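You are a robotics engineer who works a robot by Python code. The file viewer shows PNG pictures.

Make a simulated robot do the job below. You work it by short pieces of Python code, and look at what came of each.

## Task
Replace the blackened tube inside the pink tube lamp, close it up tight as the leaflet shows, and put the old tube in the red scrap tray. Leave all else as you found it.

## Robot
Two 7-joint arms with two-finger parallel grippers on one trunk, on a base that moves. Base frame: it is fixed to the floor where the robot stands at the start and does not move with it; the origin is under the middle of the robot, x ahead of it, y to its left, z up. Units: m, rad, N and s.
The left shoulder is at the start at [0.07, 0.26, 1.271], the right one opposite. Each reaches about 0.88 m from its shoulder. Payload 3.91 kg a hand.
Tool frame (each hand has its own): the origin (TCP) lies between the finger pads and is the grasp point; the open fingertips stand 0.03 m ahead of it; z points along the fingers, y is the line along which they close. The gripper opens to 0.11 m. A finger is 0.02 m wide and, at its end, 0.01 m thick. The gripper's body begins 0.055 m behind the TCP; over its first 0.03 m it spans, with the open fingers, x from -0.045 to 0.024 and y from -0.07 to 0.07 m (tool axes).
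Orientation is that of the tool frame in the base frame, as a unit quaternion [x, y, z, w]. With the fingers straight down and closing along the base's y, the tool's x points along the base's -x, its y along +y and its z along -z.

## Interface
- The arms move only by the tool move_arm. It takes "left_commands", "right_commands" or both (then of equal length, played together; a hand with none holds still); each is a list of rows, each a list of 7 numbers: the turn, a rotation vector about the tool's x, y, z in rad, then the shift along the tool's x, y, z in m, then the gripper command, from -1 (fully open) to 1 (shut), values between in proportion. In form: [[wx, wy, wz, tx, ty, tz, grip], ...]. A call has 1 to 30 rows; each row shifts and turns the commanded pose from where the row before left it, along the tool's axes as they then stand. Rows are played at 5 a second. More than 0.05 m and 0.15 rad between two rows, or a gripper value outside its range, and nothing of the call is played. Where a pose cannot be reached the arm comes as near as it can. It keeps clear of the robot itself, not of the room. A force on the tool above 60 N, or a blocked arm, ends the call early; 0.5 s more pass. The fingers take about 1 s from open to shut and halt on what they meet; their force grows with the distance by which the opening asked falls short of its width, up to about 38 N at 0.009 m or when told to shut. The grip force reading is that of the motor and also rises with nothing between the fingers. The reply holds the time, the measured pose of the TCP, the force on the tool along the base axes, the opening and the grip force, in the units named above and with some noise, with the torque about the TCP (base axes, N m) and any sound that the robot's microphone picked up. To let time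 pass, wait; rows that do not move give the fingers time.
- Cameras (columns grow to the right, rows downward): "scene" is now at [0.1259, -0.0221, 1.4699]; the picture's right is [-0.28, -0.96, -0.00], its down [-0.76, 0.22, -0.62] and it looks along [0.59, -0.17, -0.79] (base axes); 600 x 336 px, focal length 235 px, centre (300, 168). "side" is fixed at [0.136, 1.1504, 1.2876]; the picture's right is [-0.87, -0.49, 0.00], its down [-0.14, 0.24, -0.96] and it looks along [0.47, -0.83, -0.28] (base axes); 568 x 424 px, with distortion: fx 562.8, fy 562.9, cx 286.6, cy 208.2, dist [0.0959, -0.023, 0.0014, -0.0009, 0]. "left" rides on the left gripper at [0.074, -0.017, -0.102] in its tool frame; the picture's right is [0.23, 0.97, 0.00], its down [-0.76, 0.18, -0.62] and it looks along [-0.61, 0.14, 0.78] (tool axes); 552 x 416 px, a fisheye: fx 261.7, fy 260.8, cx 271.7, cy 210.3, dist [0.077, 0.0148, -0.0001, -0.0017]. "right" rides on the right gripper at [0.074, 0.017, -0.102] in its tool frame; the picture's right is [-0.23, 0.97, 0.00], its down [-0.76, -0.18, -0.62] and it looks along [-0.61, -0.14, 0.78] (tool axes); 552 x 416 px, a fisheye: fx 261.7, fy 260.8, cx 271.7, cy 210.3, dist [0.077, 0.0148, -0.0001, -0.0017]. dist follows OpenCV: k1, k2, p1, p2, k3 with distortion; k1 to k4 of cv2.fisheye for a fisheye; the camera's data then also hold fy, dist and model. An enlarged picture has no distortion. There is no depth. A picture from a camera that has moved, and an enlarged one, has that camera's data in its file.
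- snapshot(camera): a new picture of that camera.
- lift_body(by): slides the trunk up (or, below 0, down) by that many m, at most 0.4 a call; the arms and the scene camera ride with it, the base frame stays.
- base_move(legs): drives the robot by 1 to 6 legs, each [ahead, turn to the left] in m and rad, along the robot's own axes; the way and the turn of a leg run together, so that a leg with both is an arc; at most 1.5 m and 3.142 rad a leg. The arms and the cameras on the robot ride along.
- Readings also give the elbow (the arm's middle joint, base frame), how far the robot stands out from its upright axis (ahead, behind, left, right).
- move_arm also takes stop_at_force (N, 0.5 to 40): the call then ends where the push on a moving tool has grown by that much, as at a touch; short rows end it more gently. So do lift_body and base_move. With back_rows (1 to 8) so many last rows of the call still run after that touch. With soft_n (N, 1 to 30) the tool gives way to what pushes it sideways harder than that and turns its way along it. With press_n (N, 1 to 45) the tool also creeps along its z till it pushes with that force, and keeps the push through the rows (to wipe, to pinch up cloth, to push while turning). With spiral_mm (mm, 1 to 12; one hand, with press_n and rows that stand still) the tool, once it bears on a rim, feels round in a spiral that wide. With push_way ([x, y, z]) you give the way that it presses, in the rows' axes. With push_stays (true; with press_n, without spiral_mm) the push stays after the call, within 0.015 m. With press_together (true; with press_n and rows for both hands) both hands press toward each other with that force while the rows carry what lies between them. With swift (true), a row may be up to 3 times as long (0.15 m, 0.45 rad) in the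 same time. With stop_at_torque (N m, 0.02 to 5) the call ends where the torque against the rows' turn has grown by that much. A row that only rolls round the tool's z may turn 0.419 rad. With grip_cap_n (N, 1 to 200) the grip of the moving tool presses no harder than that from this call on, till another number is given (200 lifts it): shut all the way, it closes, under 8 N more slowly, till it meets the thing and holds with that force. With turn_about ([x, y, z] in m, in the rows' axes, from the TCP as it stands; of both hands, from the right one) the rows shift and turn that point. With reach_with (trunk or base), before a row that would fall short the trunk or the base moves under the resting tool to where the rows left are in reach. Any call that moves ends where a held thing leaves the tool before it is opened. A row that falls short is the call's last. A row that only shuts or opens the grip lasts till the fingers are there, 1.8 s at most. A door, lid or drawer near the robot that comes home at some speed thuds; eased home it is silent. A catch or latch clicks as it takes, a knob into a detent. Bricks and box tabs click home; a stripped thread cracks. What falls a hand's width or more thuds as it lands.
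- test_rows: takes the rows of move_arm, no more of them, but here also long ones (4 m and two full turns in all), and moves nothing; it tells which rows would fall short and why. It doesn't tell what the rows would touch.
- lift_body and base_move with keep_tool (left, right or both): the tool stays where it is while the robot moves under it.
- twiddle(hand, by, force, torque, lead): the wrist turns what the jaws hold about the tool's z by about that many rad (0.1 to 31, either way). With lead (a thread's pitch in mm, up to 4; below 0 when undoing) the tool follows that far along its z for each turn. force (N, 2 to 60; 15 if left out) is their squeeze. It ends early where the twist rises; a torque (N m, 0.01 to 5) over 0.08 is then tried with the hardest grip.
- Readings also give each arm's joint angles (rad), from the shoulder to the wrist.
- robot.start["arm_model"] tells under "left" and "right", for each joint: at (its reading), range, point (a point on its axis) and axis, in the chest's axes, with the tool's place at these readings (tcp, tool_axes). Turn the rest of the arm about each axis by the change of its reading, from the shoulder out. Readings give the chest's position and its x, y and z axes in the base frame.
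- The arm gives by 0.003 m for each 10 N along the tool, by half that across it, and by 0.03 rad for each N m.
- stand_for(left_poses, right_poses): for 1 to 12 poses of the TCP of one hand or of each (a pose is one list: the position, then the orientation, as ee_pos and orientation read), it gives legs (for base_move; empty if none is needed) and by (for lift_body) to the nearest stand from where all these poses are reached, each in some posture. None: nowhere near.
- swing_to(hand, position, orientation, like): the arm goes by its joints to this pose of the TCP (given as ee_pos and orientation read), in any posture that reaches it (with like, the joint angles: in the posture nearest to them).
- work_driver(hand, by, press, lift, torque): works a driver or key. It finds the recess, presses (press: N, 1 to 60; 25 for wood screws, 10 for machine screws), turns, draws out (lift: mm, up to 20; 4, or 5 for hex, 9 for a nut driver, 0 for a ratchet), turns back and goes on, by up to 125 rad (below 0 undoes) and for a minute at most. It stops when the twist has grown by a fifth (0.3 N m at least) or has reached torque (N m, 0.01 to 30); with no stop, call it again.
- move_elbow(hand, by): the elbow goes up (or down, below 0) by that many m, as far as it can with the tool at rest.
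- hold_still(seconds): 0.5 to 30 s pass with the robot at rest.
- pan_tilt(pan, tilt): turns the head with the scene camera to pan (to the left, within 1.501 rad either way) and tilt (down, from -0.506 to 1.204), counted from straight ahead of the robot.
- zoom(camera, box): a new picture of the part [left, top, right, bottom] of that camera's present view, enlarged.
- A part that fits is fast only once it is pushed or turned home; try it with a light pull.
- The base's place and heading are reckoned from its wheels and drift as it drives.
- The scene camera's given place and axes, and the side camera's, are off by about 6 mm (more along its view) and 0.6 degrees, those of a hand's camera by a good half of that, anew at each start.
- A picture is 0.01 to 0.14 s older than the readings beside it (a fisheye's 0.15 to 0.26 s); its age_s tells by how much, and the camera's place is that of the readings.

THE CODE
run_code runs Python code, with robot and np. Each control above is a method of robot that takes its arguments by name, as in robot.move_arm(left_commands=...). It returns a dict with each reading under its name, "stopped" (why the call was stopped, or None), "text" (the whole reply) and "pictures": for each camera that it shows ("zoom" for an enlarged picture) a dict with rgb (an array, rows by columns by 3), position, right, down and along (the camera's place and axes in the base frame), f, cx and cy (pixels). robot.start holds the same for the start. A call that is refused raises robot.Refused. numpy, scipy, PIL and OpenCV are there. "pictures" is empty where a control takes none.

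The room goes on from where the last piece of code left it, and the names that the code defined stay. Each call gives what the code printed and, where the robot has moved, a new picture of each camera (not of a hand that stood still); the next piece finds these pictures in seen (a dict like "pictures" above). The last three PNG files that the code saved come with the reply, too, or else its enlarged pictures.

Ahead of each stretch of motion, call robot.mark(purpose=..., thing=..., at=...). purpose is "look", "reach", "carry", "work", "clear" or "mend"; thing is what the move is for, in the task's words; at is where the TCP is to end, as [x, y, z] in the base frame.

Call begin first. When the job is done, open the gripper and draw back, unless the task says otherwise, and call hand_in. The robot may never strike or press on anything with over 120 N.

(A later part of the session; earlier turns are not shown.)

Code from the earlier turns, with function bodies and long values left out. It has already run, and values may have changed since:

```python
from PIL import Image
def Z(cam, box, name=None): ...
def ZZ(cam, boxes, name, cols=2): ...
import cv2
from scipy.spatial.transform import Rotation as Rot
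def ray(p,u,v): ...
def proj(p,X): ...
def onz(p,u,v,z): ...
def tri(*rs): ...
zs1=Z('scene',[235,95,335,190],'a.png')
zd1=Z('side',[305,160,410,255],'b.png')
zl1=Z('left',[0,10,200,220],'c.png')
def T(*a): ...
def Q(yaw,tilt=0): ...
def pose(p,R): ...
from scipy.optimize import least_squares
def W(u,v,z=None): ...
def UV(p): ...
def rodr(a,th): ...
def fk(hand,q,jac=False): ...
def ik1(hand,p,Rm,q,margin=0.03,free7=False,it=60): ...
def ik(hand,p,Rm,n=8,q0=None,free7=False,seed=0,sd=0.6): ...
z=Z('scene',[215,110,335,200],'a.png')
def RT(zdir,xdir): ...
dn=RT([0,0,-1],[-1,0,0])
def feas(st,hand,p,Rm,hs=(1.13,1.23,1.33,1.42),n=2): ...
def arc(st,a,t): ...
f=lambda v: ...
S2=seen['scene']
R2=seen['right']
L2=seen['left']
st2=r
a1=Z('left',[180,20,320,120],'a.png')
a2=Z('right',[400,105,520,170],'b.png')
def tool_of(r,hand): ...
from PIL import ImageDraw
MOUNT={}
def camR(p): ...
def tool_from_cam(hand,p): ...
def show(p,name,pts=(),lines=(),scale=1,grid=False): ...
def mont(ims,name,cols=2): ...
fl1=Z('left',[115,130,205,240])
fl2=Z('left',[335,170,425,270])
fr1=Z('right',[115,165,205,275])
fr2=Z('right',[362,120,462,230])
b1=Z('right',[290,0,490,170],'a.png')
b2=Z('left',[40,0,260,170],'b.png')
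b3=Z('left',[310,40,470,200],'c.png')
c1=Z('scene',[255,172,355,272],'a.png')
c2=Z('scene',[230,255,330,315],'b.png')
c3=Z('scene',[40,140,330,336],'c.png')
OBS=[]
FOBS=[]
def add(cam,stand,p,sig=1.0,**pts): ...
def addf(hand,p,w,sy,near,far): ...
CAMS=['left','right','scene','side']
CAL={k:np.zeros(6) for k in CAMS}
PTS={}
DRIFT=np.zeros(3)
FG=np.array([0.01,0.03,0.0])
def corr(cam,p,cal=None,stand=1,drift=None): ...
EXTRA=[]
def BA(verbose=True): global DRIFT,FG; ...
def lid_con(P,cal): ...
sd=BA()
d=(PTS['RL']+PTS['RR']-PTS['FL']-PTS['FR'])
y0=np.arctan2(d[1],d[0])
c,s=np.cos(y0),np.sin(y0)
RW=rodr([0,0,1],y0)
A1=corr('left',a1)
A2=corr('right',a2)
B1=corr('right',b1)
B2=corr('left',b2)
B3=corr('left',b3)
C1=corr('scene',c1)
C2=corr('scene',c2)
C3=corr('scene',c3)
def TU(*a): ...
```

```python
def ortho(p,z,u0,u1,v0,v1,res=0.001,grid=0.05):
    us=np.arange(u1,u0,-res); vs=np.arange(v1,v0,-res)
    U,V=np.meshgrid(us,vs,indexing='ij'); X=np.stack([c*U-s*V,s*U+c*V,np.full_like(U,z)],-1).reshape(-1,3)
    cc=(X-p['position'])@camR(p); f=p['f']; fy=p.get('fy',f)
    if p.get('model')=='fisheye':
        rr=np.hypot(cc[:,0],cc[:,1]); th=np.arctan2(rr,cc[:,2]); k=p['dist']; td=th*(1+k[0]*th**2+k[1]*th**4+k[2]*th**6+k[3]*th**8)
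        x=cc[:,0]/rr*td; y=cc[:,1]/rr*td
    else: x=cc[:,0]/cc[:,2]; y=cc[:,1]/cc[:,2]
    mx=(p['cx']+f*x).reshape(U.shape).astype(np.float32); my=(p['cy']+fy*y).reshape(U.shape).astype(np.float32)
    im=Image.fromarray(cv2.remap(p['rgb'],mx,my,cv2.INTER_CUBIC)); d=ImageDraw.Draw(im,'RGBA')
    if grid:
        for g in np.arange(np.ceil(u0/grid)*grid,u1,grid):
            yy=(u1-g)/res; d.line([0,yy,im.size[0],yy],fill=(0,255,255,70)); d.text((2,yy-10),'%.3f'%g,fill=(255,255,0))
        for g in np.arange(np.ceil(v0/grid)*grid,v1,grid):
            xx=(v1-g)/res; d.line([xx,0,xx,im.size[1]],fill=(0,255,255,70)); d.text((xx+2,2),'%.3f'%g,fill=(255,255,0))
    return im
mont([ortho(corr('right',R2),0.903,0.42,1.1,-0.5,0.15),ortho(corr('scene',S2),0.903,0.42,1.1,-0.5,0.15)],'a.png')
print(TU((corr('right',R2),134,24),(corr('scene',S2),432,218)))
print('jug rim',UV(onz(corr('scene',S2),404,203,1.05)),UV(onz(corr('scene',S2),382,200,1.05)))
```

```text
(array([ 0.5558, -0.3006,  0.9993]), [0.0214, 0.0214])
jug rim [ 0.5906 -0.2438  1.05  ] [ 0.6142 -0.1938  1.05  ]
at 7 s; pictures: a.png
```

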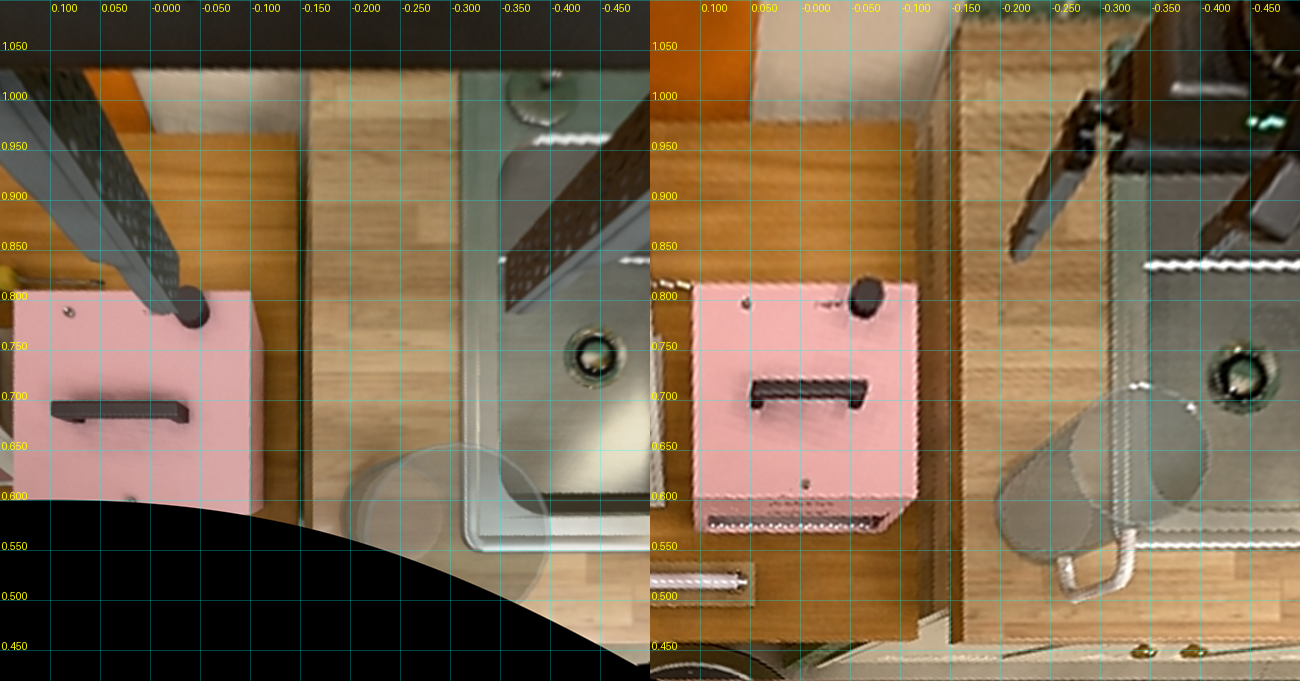

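```python
def boxlines(t,R,lo,hi):
    cs=[np.array([x,y,zz]) for x in (lo[0],hi[0]) for y in (lo[1],hi[1]) for zz in (lo[2],hi[2])]
    return [(t+R@a,t+R@b) for i,a in enumerate(cs) for b in cs[i+1:] if (np.abs(a-b)>1e-9).sum()==1]
def handboxes(hand):
    sg=1 if hand=='left' else -1
    return [((-0.045,-0.07,-0.085),(0.024,0.07,-0.055)),((-0.04,-0.062,-0.125),(0.035,0.062,-0.085)),((0.06,-0.017*sg-0.02,-0.135),(0.11,-0.017*sg+0.02,-0.09)),((-0.045,-0.045,-0.24),(0.045,0.045,-0.125))]
ims=[]
t,R=tool_from_cam('left',L2); tr,Rr=tool_from_cam('right',R2)
h1=Z('side',[170,0,300,100]); h2=Z('scene',[110,20,230,140]); h3=Z('scene',[330,50,440,175]); h4=Z('side',[350,0,450,100])
for p,cam,stn,(tt,RR),hand in ((h1,'side',0,(t,R),'left'),(h2,'scene',1,(t,R),'left'),(h3,'scene',1,(tr,Rr),'right'),(h4,'side',0,(tr,Rr),'right')):
    ims.append(show(corr(cam,p,stand=stn),None,[tt],sum([boxlines(tt,RR,*b) for b in handboxes(hand)],[])))
mont(ims,'a.png')
print(robot.test_rows(right_commands=[[0,0,-1.57,-0.09,0.11,0.1,0]]))
```

```text
{'stopped': None, 'text': 'every row is in reach', 'every row is in reach': '', 'pictures': {}}
at 7 s; pictures: scene, side, a.png
```

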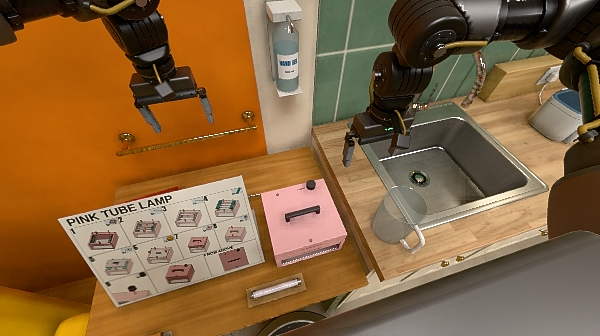

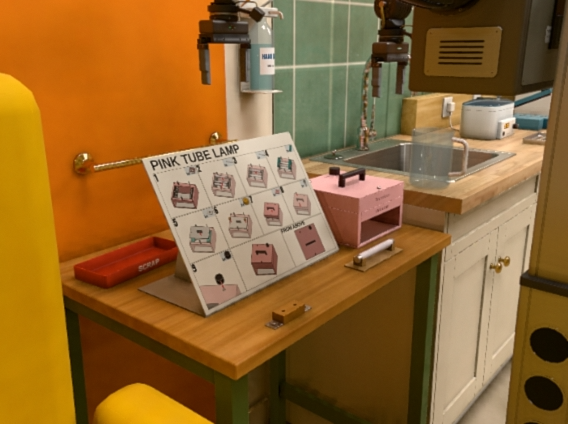

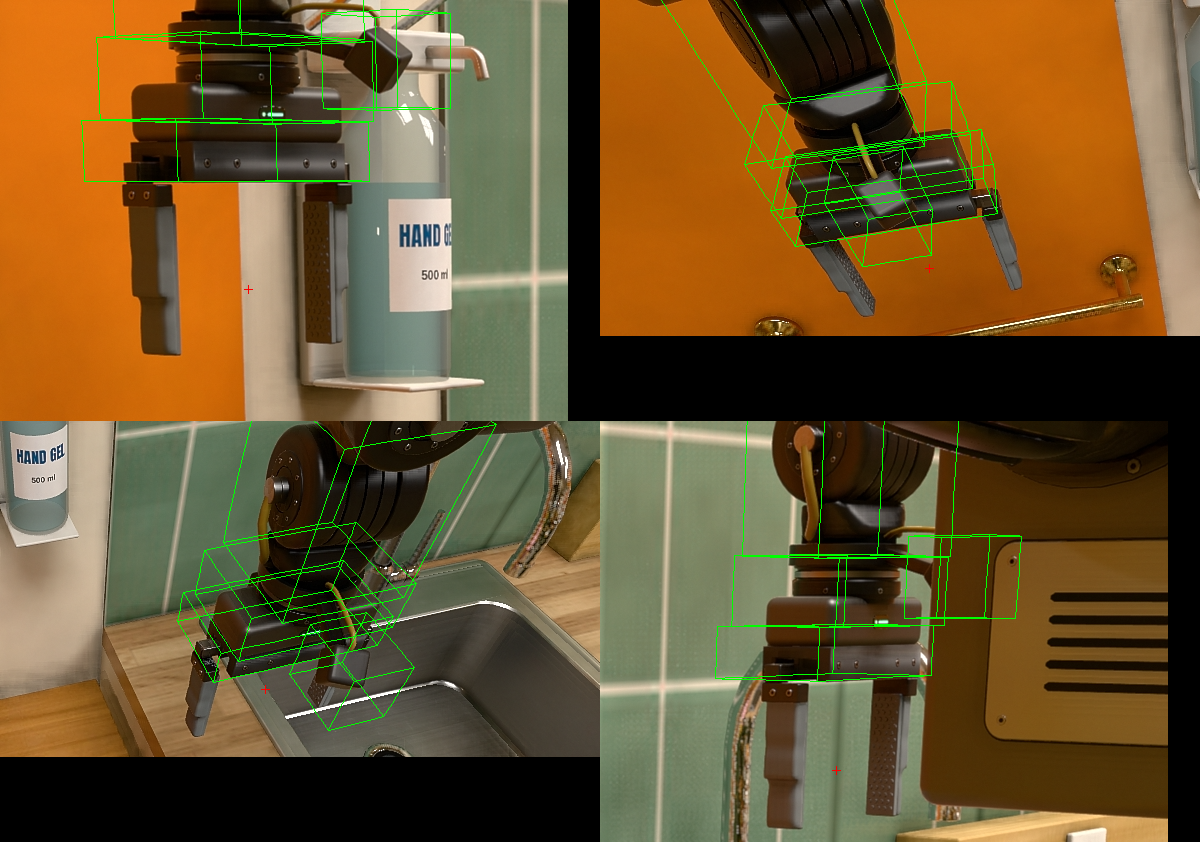

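```python
from scipy.spatial.transform import Slerp
ST={'r':st2}; LOG=[]
def note_state(r):
    if 'left_ee_pos' in r: ST['r']=r
    for hand in ('left','right'):
        if hand in r.get('pictures',{}) and hand+'_ee_pos' in r:
            LOG.append((hand,np.array(r[hand+'_ee_pos']),np.array(r[hand+'_orientation']),{k:v for k,v in r['pictures'][hand].items() if k!='rgb'}))
    return r
def cur(hand):
    p=robot.snapshot(camera=hand)['pictures'][hand]; t,R=tool_from_cam(hand,p); return UV(t),RW.T@R
def gw(w): return float(np.clip(1-2*w/0.11,-1,1))
GRIP={'left':-1.0,'right':-1.0}
def DN(yaw):  # fingers down; yaw (deg) of the camera side: 0 near, 90 right, -90 left, 180 far
    return rodr([0,0,1],np.radians(yaw))@dn
def path(p0,R0,g0,wps,step=0.035,astep=0.11,blend=0.05,ease=True,n=None):
    K=[(np.array(p0,float),Rot.from_matrix(R0),g0)]
    for w in wps:
        K.append((np.array(w[0],float),K[-1][1] if w[1] is None else Rot.from_matrix(w[1]),K[-1][2] if len(w)<3 or w[2] is None else w[2]))
    def lerp(a,b,t): return (a[0]*(1-t)+b[0]*t, a[1]*Rot.from_rotvec((a[1].inv()*b[1]).as_rotvec()*t), a[2]*(1-t)+b[2]*t)
    dense=[K[0]]; prev=K[0]
    for i in range(1,len(K)):
        if i<len(K)-1:
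            bl=wps[i-1][3] if len(wps[i-1])>3 else blend
            la=np.linalg.norm(K[i][0]-K[i-1][0])+1e-9; lb=np.linalg.norm(K[i+1][0]-K[i][0])+1e-9
            a=lerp(K[i],K[i-1],min(0.5,bl/la)); b=lerp(K[i],K[i+1],min(0.5,bl/lb))
            dense+=[lerp(prev,a,t) for t in np.linspace(0,1,21)[1:]]
            dense+=[lerp(lerp(a,K[i],t),lerp(K[i],b,t),t) for t in np.linspace(0,1,21)[1:]]; prev=b
        else: dense+=[lerp(prev,K[i],t) for t in np.linspace(0,1,21)[1:]]
    cost=np.r_[0,np.cumsum([max(np.linalg.norm(b[0]-a[0])/step,(a[1].inv()*b[1]).magnitude()/astep,1e-9) for a,b in zip(dense,dense[1:])])]
    N=n or max(1,int(np.ceil(cost[-1]+(2 if ease and cost[-1]>1 else 0))))
    w=np.ones(N)
    if ease and N>=3:
        w[0]=w[-1]=0.35
        if N>=5: w[1]=w[-2]=0.75
    ss=np.cumsum(w)/w.sum()*cost[-1]; out=[]
    for x in ss:
        j=min(max(np.searchsorted(cost,x),1),len(dense)-1); q=lerp(dense[j-1],dense[j],np.clip((x-cost[j-1])/(cost[j]-cost[j-1]),0,1)); out.append((q[0],q[1].as_matrix(),float(q[2])))
    return out
def rows_of(p0,R0,ps):
    rows=[]
    for p,R,g in ps:
        rows.append([float(x) for x in np.r_[Rot.from_matrix(R0.T@R).as_rotvec(),R0.T@(p-p0)]]+[float(np.clip(g,-1,1))]); p0,R0=p,R
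    return rows
def sbox(P,lo,hi):
    q=np.maximum(np.array(lo)-P,P-np.array(hi)); return np.linalg.norm(np.maximum(q,0),axis=1)+np.minimum(q.max(1),0)
def sleaf(P):
    a=np.array([0.615,0,0.826]); e=np.array([0.152,0,0.257]); L=np.linalg.norm(e); e/=L; nrm=np.array([e[2],0,-e[0]])
    return sbox(np.c_[(P-a)@e,P[:,1],(P-a)@nrm],(0,0.14,0),(L,0.56,0.005))
def sjug(P):
    q=np.c_[np.hypot(P[:,0]-0.588,P[:,1]+0.243)-0.053,P[:,2]-1.055]; return np.minimum(np.linalg.norm(np.maximum(q,0),axis=1)+np.minimum(q.max(1),0),sbox(P,(0.48,-0.26,0.92),(0.54,-0.2,1.045)))
LAMPTOP=[0.945]
OBST={'table':lambda P:sbox(P,(0.466,-0.14,0.7),(1.047,0.625,0.82)),'counter':lambda P:sbox(P,(0.46,-1.5,0),(1.08,-0.162,0.903)),'jug':sjug,'leaf':sleaf,
 'rib':lambda P:np.minimum(*[np.maximum(sbox(P,(0.65,v_-0.002,0.82),(0.797,v_+0.002,1.05)),(-(P[:,0]-0.615)*0.257+(P[:,2]-0.826)*0.152)/0.2986) for v_ in (0.226,0.474)]),
 'lamp':lambda P:sbox(P,(0.589,-0.104,0.82),(0.788,0.105,LAMPTOP[0])),'wall':lambda P:np.minimum(1.06-P[:,0],sbox(P,(0.96,-0.13,1.08),(1.1,0.03,1.45)))}
def surf(lo,hi,d=0.012):
    g=[np.linspace(a,b,max(2,int(np.ceil((b-a)/d))+1)) for a,b in zip(lo,hi)]; return np.array(np.meshgrid(*g)).reshape(3,-1).T
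def handpts(hand,g):
    sg=1 if hand=='left' else -1; w=(1-g)*0.055/2
    f=np.vstack([surf((-.01,w,-0.055),(.01,w+0.01,0.03)),surf((-.01,-w-0.01,-0.055),(.01,-w,0.03))])
    b=np.vstack([surf((-0.026,-max(0.06,w+0.015),-0.103),(0.024,max(0.06,w+0.015),-0.055)),surf((-0.045,-0.02,-0.103),(0,0.02,-0.06))])
    cam=surf((0.062,-0.017*sg-0.018,-0.132),(0.104,-0.017*sg+0.018,-0.092))
    return f,b,cam
def chest():
    r=ST['r']; return UV(np.array(r['chest position'])),RW.T@np.array(r['chest axes']).T
def check(hand,ps,q=None,dz=0,verbose=True):
    cp,cR=chest(); cp=cp+[0,0,dz]; q=np.array(ST['r'][hand+'_joint angles'] if q is None else q); best={}; bad=[]
    for i,(p,R,g) in enumerate(ps):
        q2=ik1(hand,cR.T@(p-cp),cR.T@R,q,margin=0.005)
        if q2 is None: bad.append(i)
        else: q=q2
        pts=fk(hand,q)[2]@cR.T+cp; f,b,cam=handpts(hand,g)
        seg=lambda a,b_:np.linspace(a,b_,10)
        parts={'finger':(f@R.T+p,0),'body':(b@R.T+p,0),'cam':(cam@R.T+p,0),'wrist':(seg(p-R[:,2]*0.14,p-R[:,2]*0.19),0.045),'w2':(seg(pts[4],pts[5]),0.05),'fore':(seg(pts[3],pts[4]),0.052),'upper':(seg(pts[1],pts[3]),0.065)}
        for on,of in OBST.items():
            for pn,(P,rad) in parts.items():
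                dd=of(P).min()-rad
                if dd<0.03 and dd<best.get((on,pn),(9,))[0]: best[(on,pn)]=(round(float(dd),3),i)
    if verbose: print(hand,len(ps),'rows; ik fails',bad,'q end',np.round(q,2),'elbow',np.round(pts[3],3),'near',best)
    return q
def brief(r,hands=('left','right')):
    print('t',r['time'],'stopped',r['stopped'],'chest z',r['chest position'][2])
    for h in hands:
        print(' ',h,UV(np.array(r[h+'_ee_pos'])),'F',UV(np.array(r[h+'_ft_force'])).round(1),'T',UV(np.array(r[h+'_wrist_torque'])).round(2),'w',r[h+'_grip_width'],'gf',r[h+'_grasp_force'],'q',r[h+'_joint angles'])
    std=('time','left_','right_','trunk travel','robot x','stands out','chest ','head pan')
    for l in r['text'].split('\n'):
        if not l.startswith(std) or 'mean' in l: print('  >',l)
def play(plans,**kw):
    n=max(len(v[2]) for v in plans.values()); R_={}
    for h,(p0,R0,ps) in plans.items():
        rows=rows_of(p0,R0,ps); rows+=[[0]*6+[rows[-1][6]]]*(n-len(rows)); R_[h]=rows
    for i in range(0,n,30):
        r=note_state(robot.move_arm(**{h+'_commands':v[i:i+30] for h,v in R_.items()},**kw))
        for h,v in R_.items(): GRIP[h]=v[i:i+30][-1][6]
        if r['stopped']: break
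    brief(r,list(plans)); return r
def plan(hand,wps,**kw):
    p0,R0=cur(hand); return (p0,R0,path(p0,R0,GRIP[hand],wps,**kw))
def test(plans):
    n=max(len(v[2]) for v in plans.values()); R_={}
    for h,(p0,R0,ps) in plans.items():
        rows=rows_of(p0,R0,ps); rows+=[[0]*6+[rows[-1][6]]]*(n-len(rows)); R_[h+'_commands']=rows[:30]
    print(robot.test_rows(**R_)['text'])
def mark(purpose,thing,p): robot.mark(purpose=purpose,thing=thing,at=[float(x) for x in W(*p)])
print(cur('right'),cur('left'),chest())
KN=UV(PTS['KT'])
pr=plan('right',[((KN[0]-0.005,KN[1]-0.01,1.08),DN(90),gw(0.05)),((KN[0],KN[1],1.03),None)])
check('right',pr[2]); test({'right':pr})
```

```text
(array([ 0.6823, -0.1643,  1.1803]), array([[-1.    , -0.0037, -0.0022],
       [-0.0037,  1.    ,  0.0038],
       [ 0.0022,  0.0038, -1.    ]])) (array([0.8658, 0.2406, 1.2258]), array([[-1.    , -0.0014, -0.0019],
       [-0.0014,  1.    ,  0.0012],
       [ 0.0019,  0.0012, -1.    ]])) (array([0.2556, 0.1155, 1.3894]), array([[ 1.    , -0.0007,  0.0003],
       [ 0.0007,  1.    , -0.0001],
       [-0.0003,  0.0001,  1.    ]]))
right 18 rows; ik fails [] q end [ 1.57  0.38 -1.93  1.7  -1.21 -0.04  1.31] elbow [ 0.688 -0.258  1.38 ] near {}
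every row is in reach
at 7 s; pictures: scene, side
```

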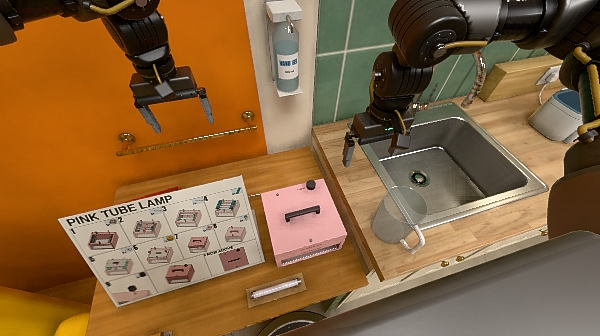

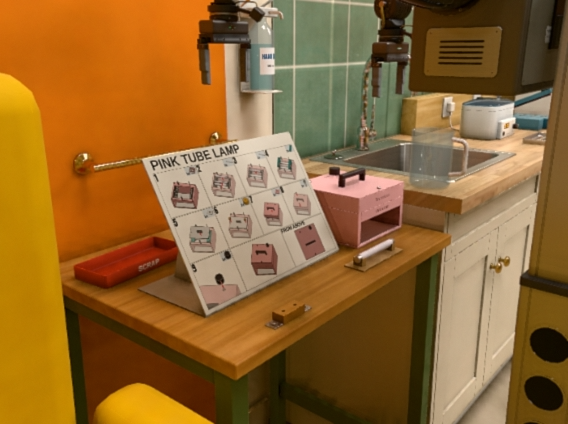

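```python
def RX(a): return rodr([1,0,0],np.radians(a))
def RY(a): return rodr([0,1,0],np.radians(a))
DZ=-0.17
# right: knob -> counter -> driver -> hand-over, with the trunk lowered
Rpick=RX(30)@DN(90); Rho=RX(60)@DN(90); print(Rpick[:,2],Rho[:,2])
G=np.array([0.63,0.08,1.13]); ax=np.array([0,0.866,0.5])
q=check('right',path(*cur('right'),-1,[((KN[0],KN[1],1.2),DN(90))]))
q=check('right',path([KN[0],KN[1],1.03],DN(90),0,[((KN[0],KN[1],0.98),None)]),q=q,dz=DZ)
q=check('right',path([KN[0],KN[1],0.98],DN(90),0,[((KN[0],KN[1],1.03),None),((0.88,-0.2,1.0),None),((0.88,-0.2,0.935),None)]),q=q,dz=DZ)
pk=np.array([0.863,0.205,0.852])
q=check('right',path([0.88,-0.2,0.935],DN(90),0,[((0.88,-0.2,1.01),None),((0.865,0.0,1.03),RX(20)@DN(90)),(pk-Rpick[:,2]*0.08,Rpick),(pk,None)]),q=q,dz=DZ)
q=check('right',path(pk,Rpick,0.5,[(pk-Rpick[:,2]*0.08,None),((0.84,0.02,1.08),None),((0.70,0.02,1.14),RX(50)@DN(90)),(G,Rho)]),q=q,dz=DZ)
Rl=RX(-60)@DN(0); Lwait=G+ax*0.2
q=check('left',path(*cur('left'),-1,[(Lwait-[0,0,DZ],Rl)]))
q=check('left',path(Lwait,Rl,0,[(G+ax*0.06,Rl)]),q=q,dz=DZ)
q=check('left',path(G+ax*0.06,Rl,0,[((0.70,0.1,1.19),DN(-60)),((0.768,0.055,1.13),DN(-120))]),q=q,dz=DZ)
q=check('left',path((0.768,0.055,1.13),DN(-120),0,[((0.6,0.0,1.13),DN(-120))]),q=q,dz=DZ)
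```

```text
[ 0.     0.5   -0.866] [ 0.     0.866 -0.5  ]
right 17 rows; ik fails [] q end [ 1.89  0.41 -1.8   1.82 -1.4   0.26  1.4 ] elbow [ 0.669 -0.269  1.495] near {}
right 4 rows; ik fails [] q end [ 1.8   0.41 -1.84  1.81 -1.35  0.16  1.39] elbow [ 0.677 -0.268  1.292] near {('lamp', 'finger'): (0.005, 3)}
right 10 rows; ik fails [] q end [ 1.73  0.49 -2.03  1.22 -1.25  0.26  0.74] elbow [ 0.67  -0.298  1.262] near {('lamp', 'finger'): (0.017, 0), ('counter', 'finger'): (0.002, 9)}
right 18 rows; ik fails [] q end [ 1.4  -0.07 -1.8   0.89 -0.85  0.28  1.05] elbow [ 0.694 -0.087  1.149] near {('counter', 'finger'): (0.014, 0), ('wall', 'body'): (0.024, 3), ('lamp', 'body'): (0.021, 14), ('table', 'finger'): (0.001, 17), ('rib', 'finger'): (0.029, 17), ('rib', 'body'): (0.025, 17)}
right 17 rows; ik fails [] q end [ 1.5   0.75 -1.25  2.42 -0.75  0.02  1.75] elbow [ 0.624 -0.379  1.209] near {('table', 'finger'): (0.011, 0), ('lamp', 'body'): (0.021, 2)}
left 12 rows; ik fails [6, 7, 8, 9, 10, 11] q end [ 1.76  0.64 -1.28  1.91 -1.37  0.4   3.  ] elbow [0.639 0.578 1.459] near {}
left 6 rows; ik fails [0, 1, 2, 3, 4, 5] q end [ 1.76  0.64 -1.28  1.91 -1.37  0.4   3.  ] elbow [0.639 0.578 1.289] near {}
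left 24 rows; ik fails [0, 1, 2, 3, 4] q end [ 2.15 -0.21 -1.92  1.27 -1.29  0.68  0.96] elbow [0.635 0.267 1.411] near {}
left 8 rows; ik fails [] q end [ 2.17 -0.27 -1.56  1.71 -1.31  0.55  1.53] elbow [0.619 0.244 1.421] near {}
at 7 s; pictures: none, as the robot has not moved
```

```python
ims=[]
for cam,box in (('left',[238,45,308,105]),('right',[452,118,512,158])):
    p=Z(cam,box); a=(np.clip(p['rgb']/255.,0,1)**0.55*255).astype(np.uint8); ims.append(Image.fromarray(a))
mont(ims,'a.png')
```

```text
at 7 s; pictures: a.png
```

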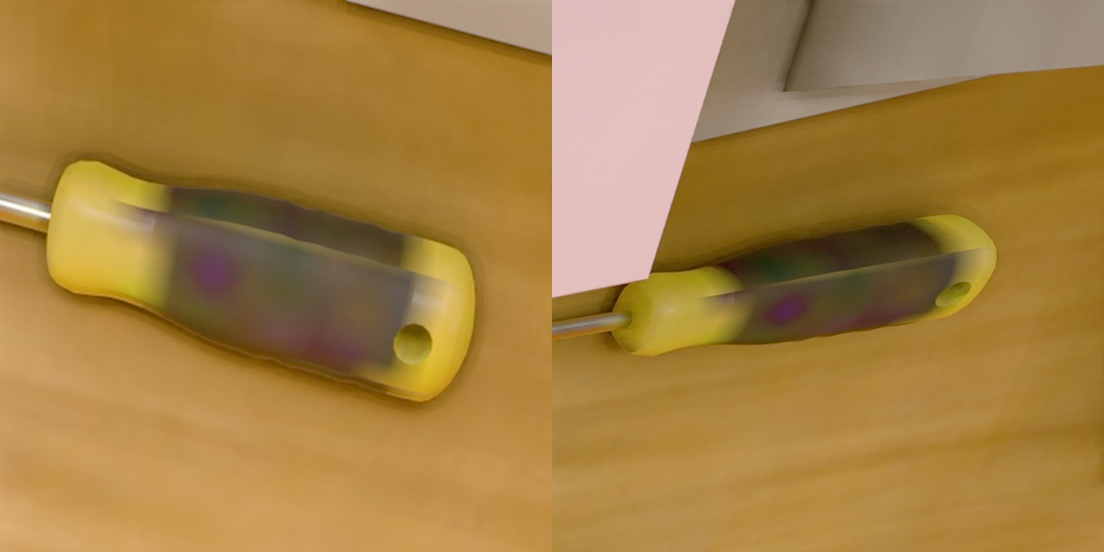

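```python
Rl=RX(-60)@DN(-180); Lwait=G+ax*0.22
pl=plan('left',[((0.76,0.28,1.33),RX(-30)@DN(-90),gw(0.08)),(Lwait-[0,0,DZ],Rl,gw(0.06))],astep=0.135)
pr=plan('right',[((KN[0],KN[1],1.195),DN(90),gw(0.05))],n=len(pl[2]))
q=check('left',pl[2]); check('left',path(Lwait,Rl,0,[(G+ax*0.06,Rl)]),q=q,dz=DZ); check('right',pr[2])
print(len(pl[2])); test({'left':pl,'right':pr})
```

```text
left 27 rows; ik fails [] q end [ 1.97  1.12 -1.45  2.34 -0.6   0.55  0.24] elbow [0.5   0.704 1.467] near {}
left 7 rows; ik fails [] q end [ 1.79  0.71 -1.54  2.39 -0.53  0.02  0.27] elbow [0.626 0.598 1.287] near {}
right 27 rows; ik fails [] q end [ 1.88  0.41 -1.81  1.82 -1.4   0.25  1.4 ] elbow [ 0.669 -0.269  1.492] near {}
27
every row is in reach
at 7 s; pictures: scene, side
```

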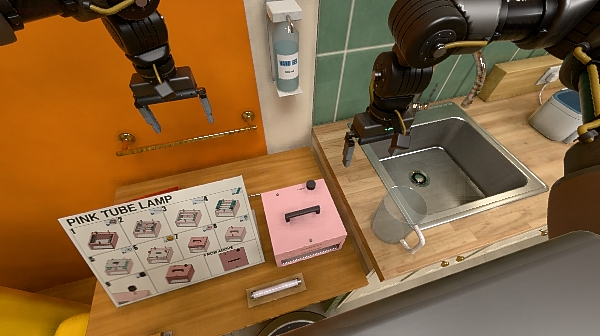

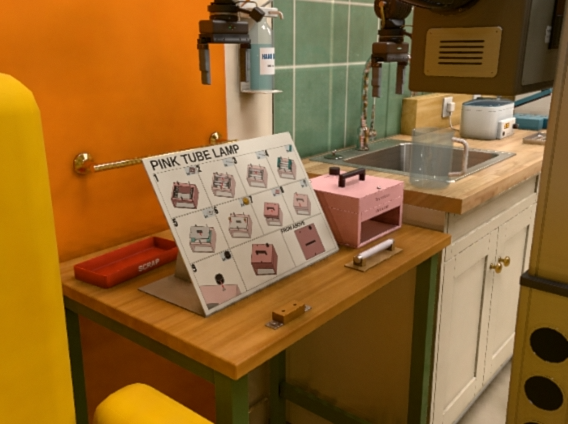

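```python
mark('reach','timer knob',(KN[0],KN[1],1.025))
r=play({'left':pl,'right':pr})
print(cur('right'),cur('left'))
k0=Z('right',[180,20,400,240])
r=note_state(robot.lift_body(by=-0.17)); brief(r)
print(cur('right'))
k1=Z('right',[190,40,400,250],'a.png'); Image.fromarray(k0['rgb']).save('b.png')
```

```text
t 13.2 stopped None chest z 1.3892
  left [0.6308 0.27   1.4101] F [-0.1  0.5  1.2] T [ 0.    0.   -0.03] w 0.0603 gf 0.2 q [2.145, 1.115, -1.688, 2.335, -0.49, 0.543, 0.241]
  right [ 0.7679 -0.0534  1.1967] F [-0.6 -0.2 -0.1] T [ 0.06 -0.01 -0.03] w 0.0502 gf 0.1 q [2.012, 0.375, -2.021, 1.838, -1.197, 0.326, 1.429]
  > left joints allow a turn about the tool's z of: [3.142, -2.618]
  > right joints allow a turn about the tool's z of: [1.571, -4.538]
(array([ 0.7666, -0.0533,  1.1947]), array([[ 0.0015, -1.    , -0.0062],
       [-1.    , -0.0015, -0.0016],
       [ 0.0016,  0.0062, -1.    ]])) (array([0.6299, 0.2704, 1.4113]), array([[ 1.    , -0.0029,  0.0044],
       [ 0.0023, -0.5005, -0.8657],
       [ 0.0047,  0.8657, -0.5005]]))
t 15.9 stopped None chest z 1.2198
  left [0.631  0.2703 1.2419] F [ 0.3 -0.3 -0.8] T [ 0.02  0.01 -0.01] w 0.0603 gf 0.2 q [2.152, 1.117, -1.7, 2.339, -0.483, 0.541, 0.241]
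  right [ 0.7675 -0.0529  1.0264] F [0.1 0.  0.2] T [ 0.01  0.   -0.04] w 0.0502 gf 0.1 q [2.014, 0.372, -2.028, 1.834, -1.19, 0.328, 1.429]
(array([ 0.7682, -0.0547,  1.0255]), array([[ 0.0021, -1.    , -0.0055],
       [-1.    , -0.0021, -0.0022],
       [ 0.0022,  0.0055, -1.    ]]))
at 16 s; pictures: scene, right, left, side, a.png, b.png
```

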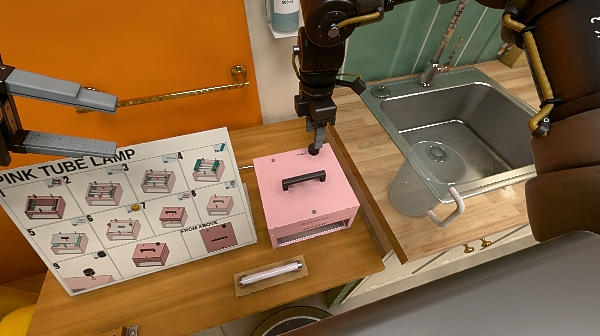

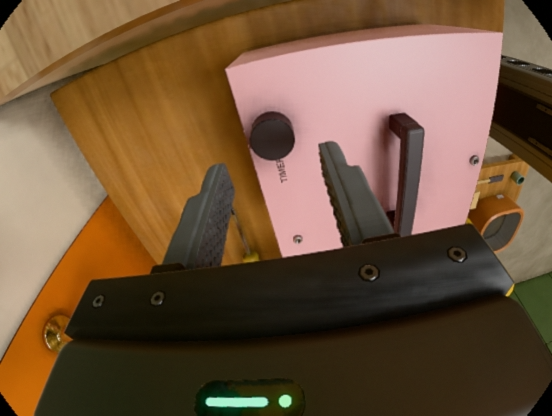

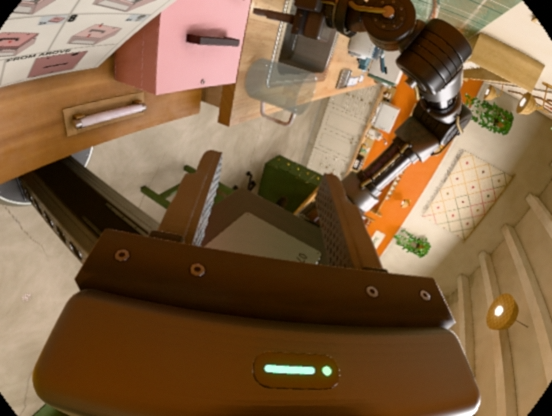

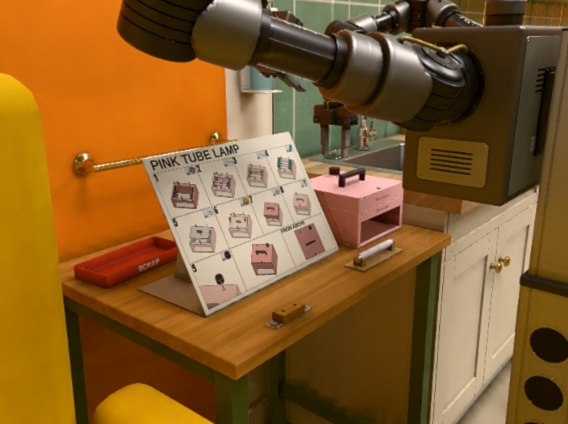

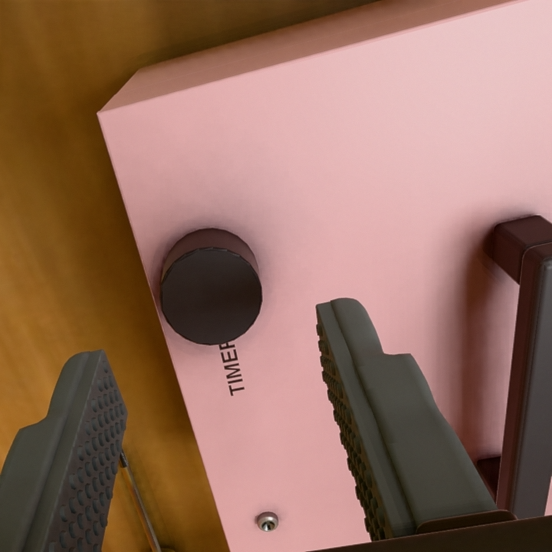

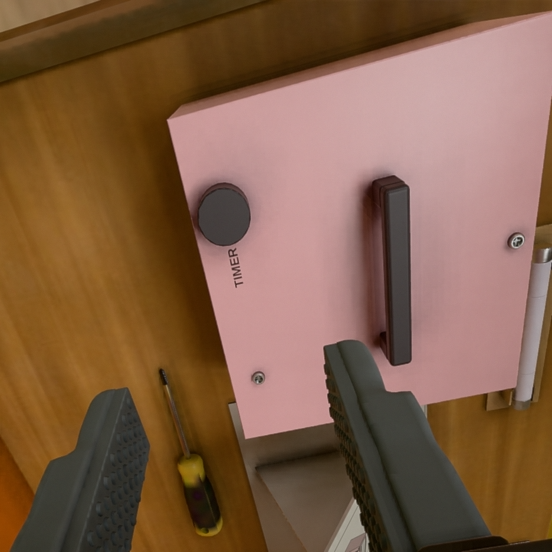

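```python
k2=Z('right',[400,10,520,190],'a.png'); k3=Z('scene',[245,135,365,255],'b.png'); k4=Z('left',[50,0,270,150],'c.png')
```

```text
at 16 s; pictures: a.png, b.png, c.png
```

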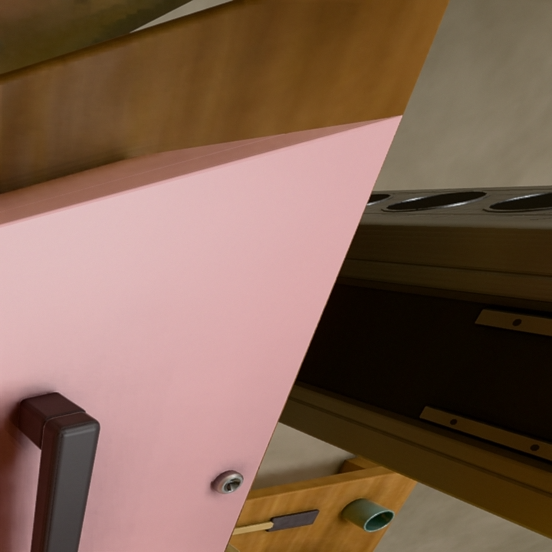

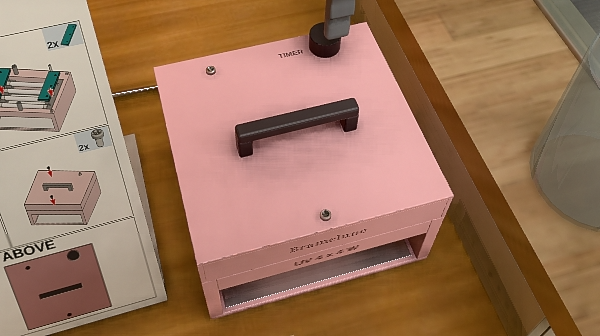

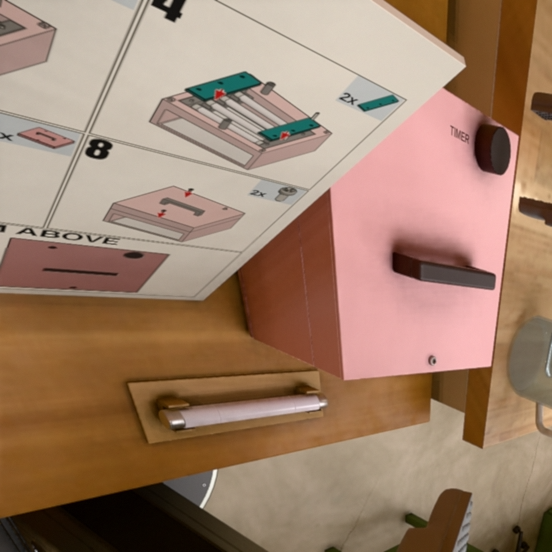

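```python
add('right',1,k0,RR=(166,119),RL=(245,439),SR=(258,379),SF=(516,241),KT=(224,217),DT=(161,369))
add('right',1,k1,sig=1.5,RR=(97,113),SR=(267,523),KT=(211,296))
add('right',1,k2,sig=1.5,FR=(402,116),SF=(230,484))
add('scene',1,k3,RL=(155,67),FL=(197,264),FR=(454,195),RR=(366,22),SF=(325,214),SR=(210,70))
add('left',1,k4,FL=(343,379),FR=(492,366),RR=(517,135),SF=(434,360),CRL=(128,383),CFL=(147,444),CRR=(319,371))
addf('right',k1,0.0502,-1,(104,349),(127,413))
sd=BA()
for n in PTS: print(n,UV(PTS[n]),sd[n])
K1=corr('right',k1)
for uv in [(161,300),(262,292),(206,247),(217,345)]: print(UV(onz(K1,*uv,PTS['KT'][2])))
```

```text
left [ 0.     -0.0019 -0.0038  0.005  -0.0007  0.0038] sd [0.0003 0.0004 0.0008 0.0016 0.0016 0.001 ]
right [-0.0007  0.0009  0.0083  0.0034 -0.0024 -0.0061] sd [0.0003 0.0004 0.0007 0.0016 0.0017 0.0013]
scene [-0.0025  0.0039  0.0041 -0.0087  0.0053 -0.001 ] sd [0.0018 0.0015 0.0014 0.002  0.0026 0.0018]
side [-0.0074  0.0013 -0.0066 -0.0039  0.0047  0.0011] sd [0.0046 0.0039 0.0052 0.0028 0.0033 0.0033]
drift [-0.003  -0.0022 -0.005 ] fg [0.0097 0.0297 0.    ] rms 0.6541979232833788 1.4358549938413927
  big left 0 KT [0.0379 2.6673]
CFL [0.5068 0.2067 0.8206] [0.0007 0.0007 0.0009]
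CFR [0.5058 0.0371 0.8206] [0.0007 0.0007 0.0009]
CRL [0.5556 0.2058 0.8206] [0.0006 0.0006 0.0009]
CRR [0.5553 0.0364 0.8206] [0.0006 0.0005 0.0009]
DT [0.8627 0.0871 0.8198] [0.0005 0.0005 0.0013]
FL [0.5886 0.1038 0.9432] [0.0005 0.0004 0.0006]
FR [ 0.5887 -0.1058  0.9432] [0.0005 0.0004 0.0006]
KT [ 0.7679 -0.0563  0.962 ] [0.0004 0.0004 0.0007]
PC [0.8081 0.1413 0.8206] [0.0005 0.0006 0.0014]
RL [0.788  0.1038 0.9433] [0.0004 0.0004 0.0006]
RR [ 0.7881 -0.1058  0.9432] [0.0003 0.0004 0.0006]
SF [ 0.6    -0.001   0.9462] [0.0004 0.0004 0.0007]
SR [0.7681 0.0538 0.9461] [0.0004 0.0004 0.0007]
[ 0.7827 -0.0597  0.962 ]
[ 0.7539 -0.0556  0.962 ]
[ 0.7666 -0.0716  0.962 ]
[ 0.77   -0.0421  0.962 ]
at 16 s; pictures: none, as the robot has not moved
```

```python
KN=np.array([0.768,-0.0565,0.976])
def grip(hand,g,**kw):
    r=note_state(robot.move_arm(**{hand+'_commands':[[0,0,0,0,0,0,float(g)]]},**kw)); GRIP[hand]=g; brief(r,[hand]); return r
def go(hand,wps,chk=True,mv={},**kw):
    p=plan(hand,wps,**kw)
    if chk: check(hand,p[2])
    r=play({hand:p},**mv); t,R=cur(hand); print('  now',t,'z',R[:,2],'x',R[:,0]); return r
mark('reach','timer knob',KN)
go('right',[(KN,DN(90),gw(0.044))],step=0.02)
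grip('right',1.0,grip_cap_n=30)
KNg=cur('right'); print(KNg)
mark('work','timer knob',KN+[0,0,0.03])
r=note_state(robot.move_arm(right_commands=[[0,0,0,0,0,-0.002,1]]*3,stop_at_force=25)); brief(r,['right']); print(cur('right')[0])
k5=Z('scene',[245,135,365,255],'a.png'); k6=Z('right',[190,100,400,310],'b.png')
```

```text
right 5 rows; ik fails [] q end [ 1.92  0.37 -2.07  1.83 -1.14  0.22  1.43] elbow [ 0.67  -0.255  1.33 ] near {('lamp', 'finger'): (0.001, 4)}
t 17.9 stopped None chest z 1.2197
  right [ 0.7681 -0.056   0.976 ] F [-0.2  1.1  0.1] T [-0.02 -0.   -0.02] w 0.0484 gf 0.1 q [1.915, 0.38, -2.053, 1.836, -1.148, 0.216, 1.426]
  > right joints allow a turn about the tool's z of: [1.571, -4.538]
  now [ 0.7677 -0.0572  0.9763] z [ 0.0035  0.0046 -1.    ] x [ 0.0004 -1.     -0.0046]
t 18.9 stopped None chest z 1.2197
  right [ 0.7691 -0.0552  0.9773] F [ 2.2 -0.9  0.6] T [-0.01  0.01  0.01] w 0.029 gf 29.7 q [1.915, 0.379, -2.051, 1.838, -1.148, 0.215, 1.428]
  > left_mean force: [0.19, 0.01, 0.09]
  > right_mean force: [1.17, -0.57, 0.47]
  > right joints allow a turn about the tool's z of: [1.571, -4.538]
(array([ 0.769 , -0.0556,  0.9759]), array([[ 0.0002, -1.    ,  0.0031],
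       [-1.    , -0.0002,  0.0037],
       [-0.0037, -0.0031, -1.    ]]))
t 19.9 stopped None chest z 1.2198
  right [ 0.7703 -0.0556  0.9824] F [ 1.5 -1.4  0.4] T [-0.1  -0.05  0.01] w 0.029 gf 29.6 q [1.923, 0.377, -2.047, 1.838, -1.155, 0.222, 1.431]
  > right joints allow a turn about the tool's z of: [1.571, -4.538]
  > heard: pop
[ 0.769  -0.0553  0.9805]
at 20 s; pictures: scene, right, side, a.png, b.png
```

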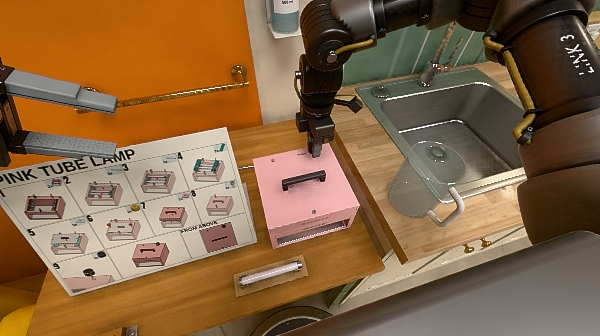

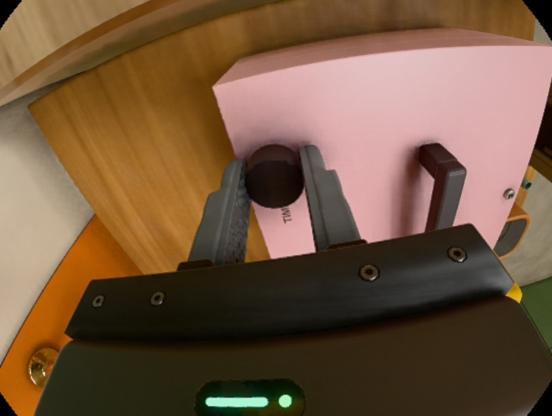

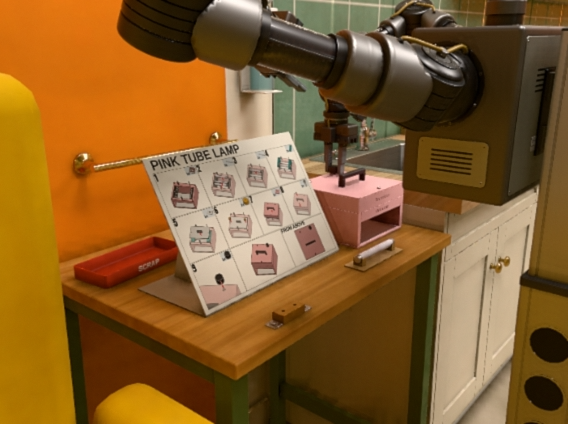

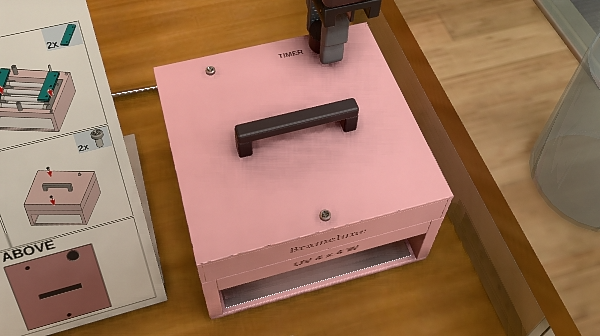

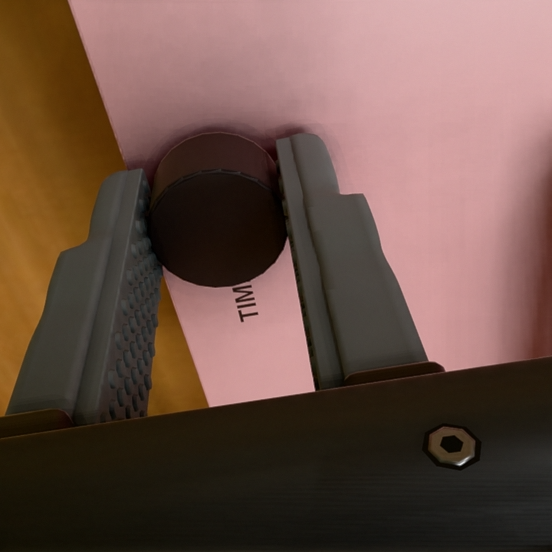

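```python
KP=np.array([0.895,-0.22,0.901+0.032])
mark('carry','timer knob',KP)
go('right',[((0.769,-0.0555,1.025),DN(90),None,0.02),((0.87,-0.19,1.0),None,None,0.04),(KP+[0,0,0.035],None,None,0.02),(KP+[0,0,0.008],None)],step=0.03)
r=note_state(robot.move_arm(right_commands=[[0,0,0,0,0,0.002,1]]*8,stop_at_force=3)); brief(r,['right']); print(cur('right'))
k7=Z('scene',[290,130,340,170],'a.png'); k8=Z('right',[190,100,400,310],'b.png')
```

```text
right 12 rows; ik fails [] q end [ 1.82  0.43 -2.3   1.16 -1.08  0.45  0.76] elbow [ 0.672 -0.281  1.287] near {('lamp', 'finger'): (0.015, 0), ('counter', 'finger'): (0.008, 11)}
t 22.8 stopped None chest z 1.2157
  right [ 0.896  -0.2191  0.9441] F [-0.4  0.  -0.2] T [ 0.01  0.   -0.01] w 0.029 gf 29.6 q [1.805, 0.447, -2.218, 1.138, -1.152, 0.415, 0.714]
  > right joints allow a turn about the tool's z of: [2.443, -3.84]
  now [ 0.8961 -0.2194  0.9425] z [-0.0021  0.0023 -1.    ] x [-0.0029 -1.     -0.0023]
t 24.0 stopped stopped in row 4 (right hand): the force on the tool changed by as much as was asked; the commanded pose now lies on the row's line, as far along as the tool got chest z 1.2156
  right [ 0.8961 -0.2202  0.9393] F [-1.2  0.8 -0.1] T [-0.03 -0.01  0.01] w 0.029 gf 29.7 q [1.798, 0.45, -2.215, 1.141, -1.147, 0.408, 0.714]
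  > right joints allow a turn about the tool's z of: [2.443, -3.84]
  > stopped in row 4 (right hand): the force on the tool changed by as much as was asked; the commanded pose now lies on the row's line, as far along as the tool got
(array([ 0.8959, -0.2201,  0.9394]), array([[-0.001 , -1.    , -0.0004],
       [-1.    ,  0.001 ,  0.0007],
       [-0.0007,  0.0004, -1.    ]]))
at 24 s; pictures: scene, right, side, a.png, b.png
```

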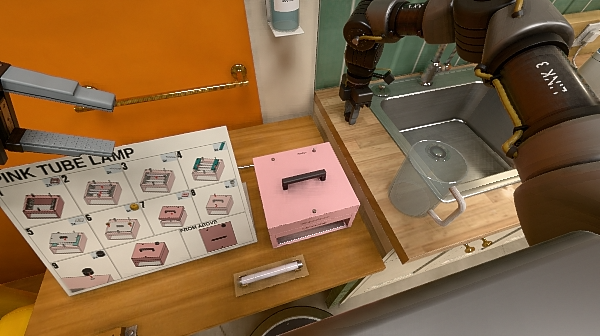

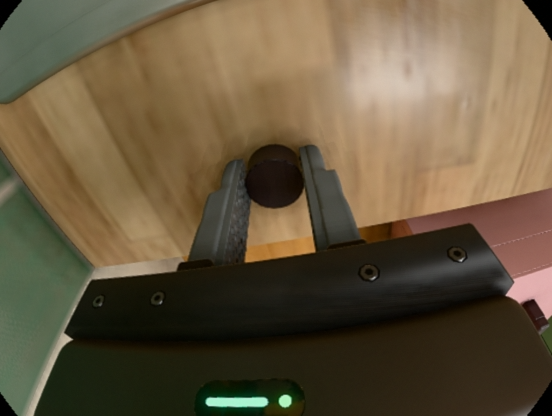

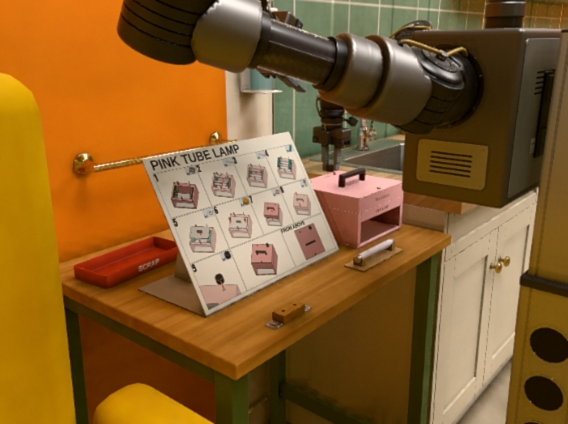

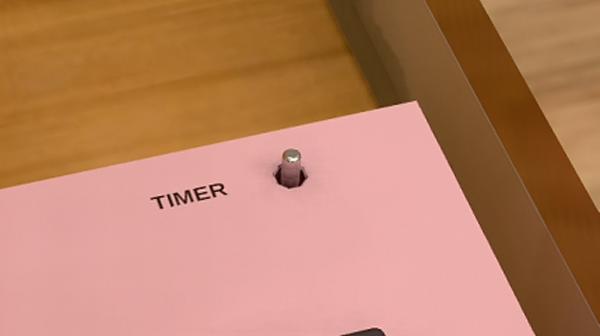

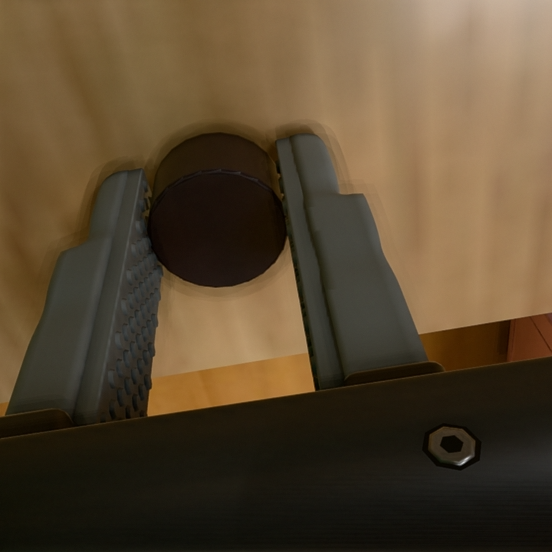

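```python
K8=corr('right',k8); K4=corr('left',k4); K7=corr('scene',k7)
for zz in (0.895,0.90,0.905,0.91):
    print(zz,'right',UV(onz(K8,420,334,zz))[1],UV(onz(K8,200,370,zz))[1],'left',UV(onz(B2,167,465,zz))[1],UV(onz(B2,0,62,zz))[1],'left2',UV(onz(K4,483,448,zz))[:2],'scene',UV(onz(K7,600,200,zz))[1],UV(onz(K7,482,0,zz))[1])
print('shaft',UV(onz(K7,290,177,0.9432)),[UV(onz(K7,291,155,zz)) for zz in (0.953,0.956,0.959)])
```

```text
0.895 right -0.14964288101328901 -0.1492137984545735 left -0.1728738014888195 -0.17656480831980845 left2 [ 0.451  -0.1808] scene -0.17161725807583722 -0.16933991853840452
0.9 right -0.15459035514992425 -0.15417654958190063 left -0.16833282999484941 -0.17198141314893997 left2 [ 0.4543 -0.1736] scene -0.1690047421736297 -0.1667495264086535
0.905 right -0.15953782928655957 -0.15913930070922785 left -0.1637918585008792 -0.16739801797807133 left2 [ 0.4577 -0.1665] scene -0.1663922262714222 -0.16415913427890252
0.91 right -0.1644853034231949 -0.16410205183655502 left -0.159250887006909 -0.16281462280720282 left2 [ 0.461  -0.1593] scene -0.16377971036921474 -0.16156874214915148
shaft [ 0.7677 -0.0562  0.9432] [array([ 0.7682, -0.0562,  0.953 ]), array([ 0.7656, -0.0551,  0.956 ]), array([ 0.7631, -0.0541,  0.959 ])]
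at 24 s; pictures: none, as the robot has not moved
```

```python
OBST['counter']=lambda P:sbox(P,(0.46,-1.5,0),(1.08,-0.162,0.908))
KNset=cur('right')
mark('clear','timer knob',KNset[0]+[0,0,0.05])
grip('right',gw(0.05))
A=np.array([0.863,0.212,0.832]); pk=A-0.0225*Rpick[:,2]
mark('reach','screwdriver',pk)
t=KNset[0]
p=plan('right',[(t+[-0.005,0,0.06],None,None,0.025),((0.868,-0.06,1.0),RX(12)@DN(90),gw(0.055),0.06),(pk-Rpick[:,2]*0.12,Rpick,None,0.04),(pk-Rpick[:,2]*0.06,Rpick)])
check('right',p[2]); test({'right':p})
```

```text
t 24.8 stopped None chest z 1.2157
  right [ 0.8961 -0.2205  0.9393] F [-0.5 -0.9  0.2] T [-0.01  0.01  0.03] w 0.05 gf 0.0 q [1.796, 0.45, -2.217, 1.14, -1.147, 0.408, 0.714]
  > left_mean force: [0.04, -0.2, 0.08]
  > right_mean force: [-0.43, 0.44, 0.27]
  > right joints allow a turn about the tool's z of: [2.443, -3.84]
right 16 rows; ik fails [] q end [ 1.53  0.06 -1.84  1.12 -0.83  0.31  1.17] elbow [ 0.703 -0.134  1.193] near {('counter', 'finger'): (0.013, 0), ('wall', 'body'): (0.021, 4), ('lamp', 'body'): (0.019, 14)}
every row is in reach
at 25 s; pictures: scene, right, side
```

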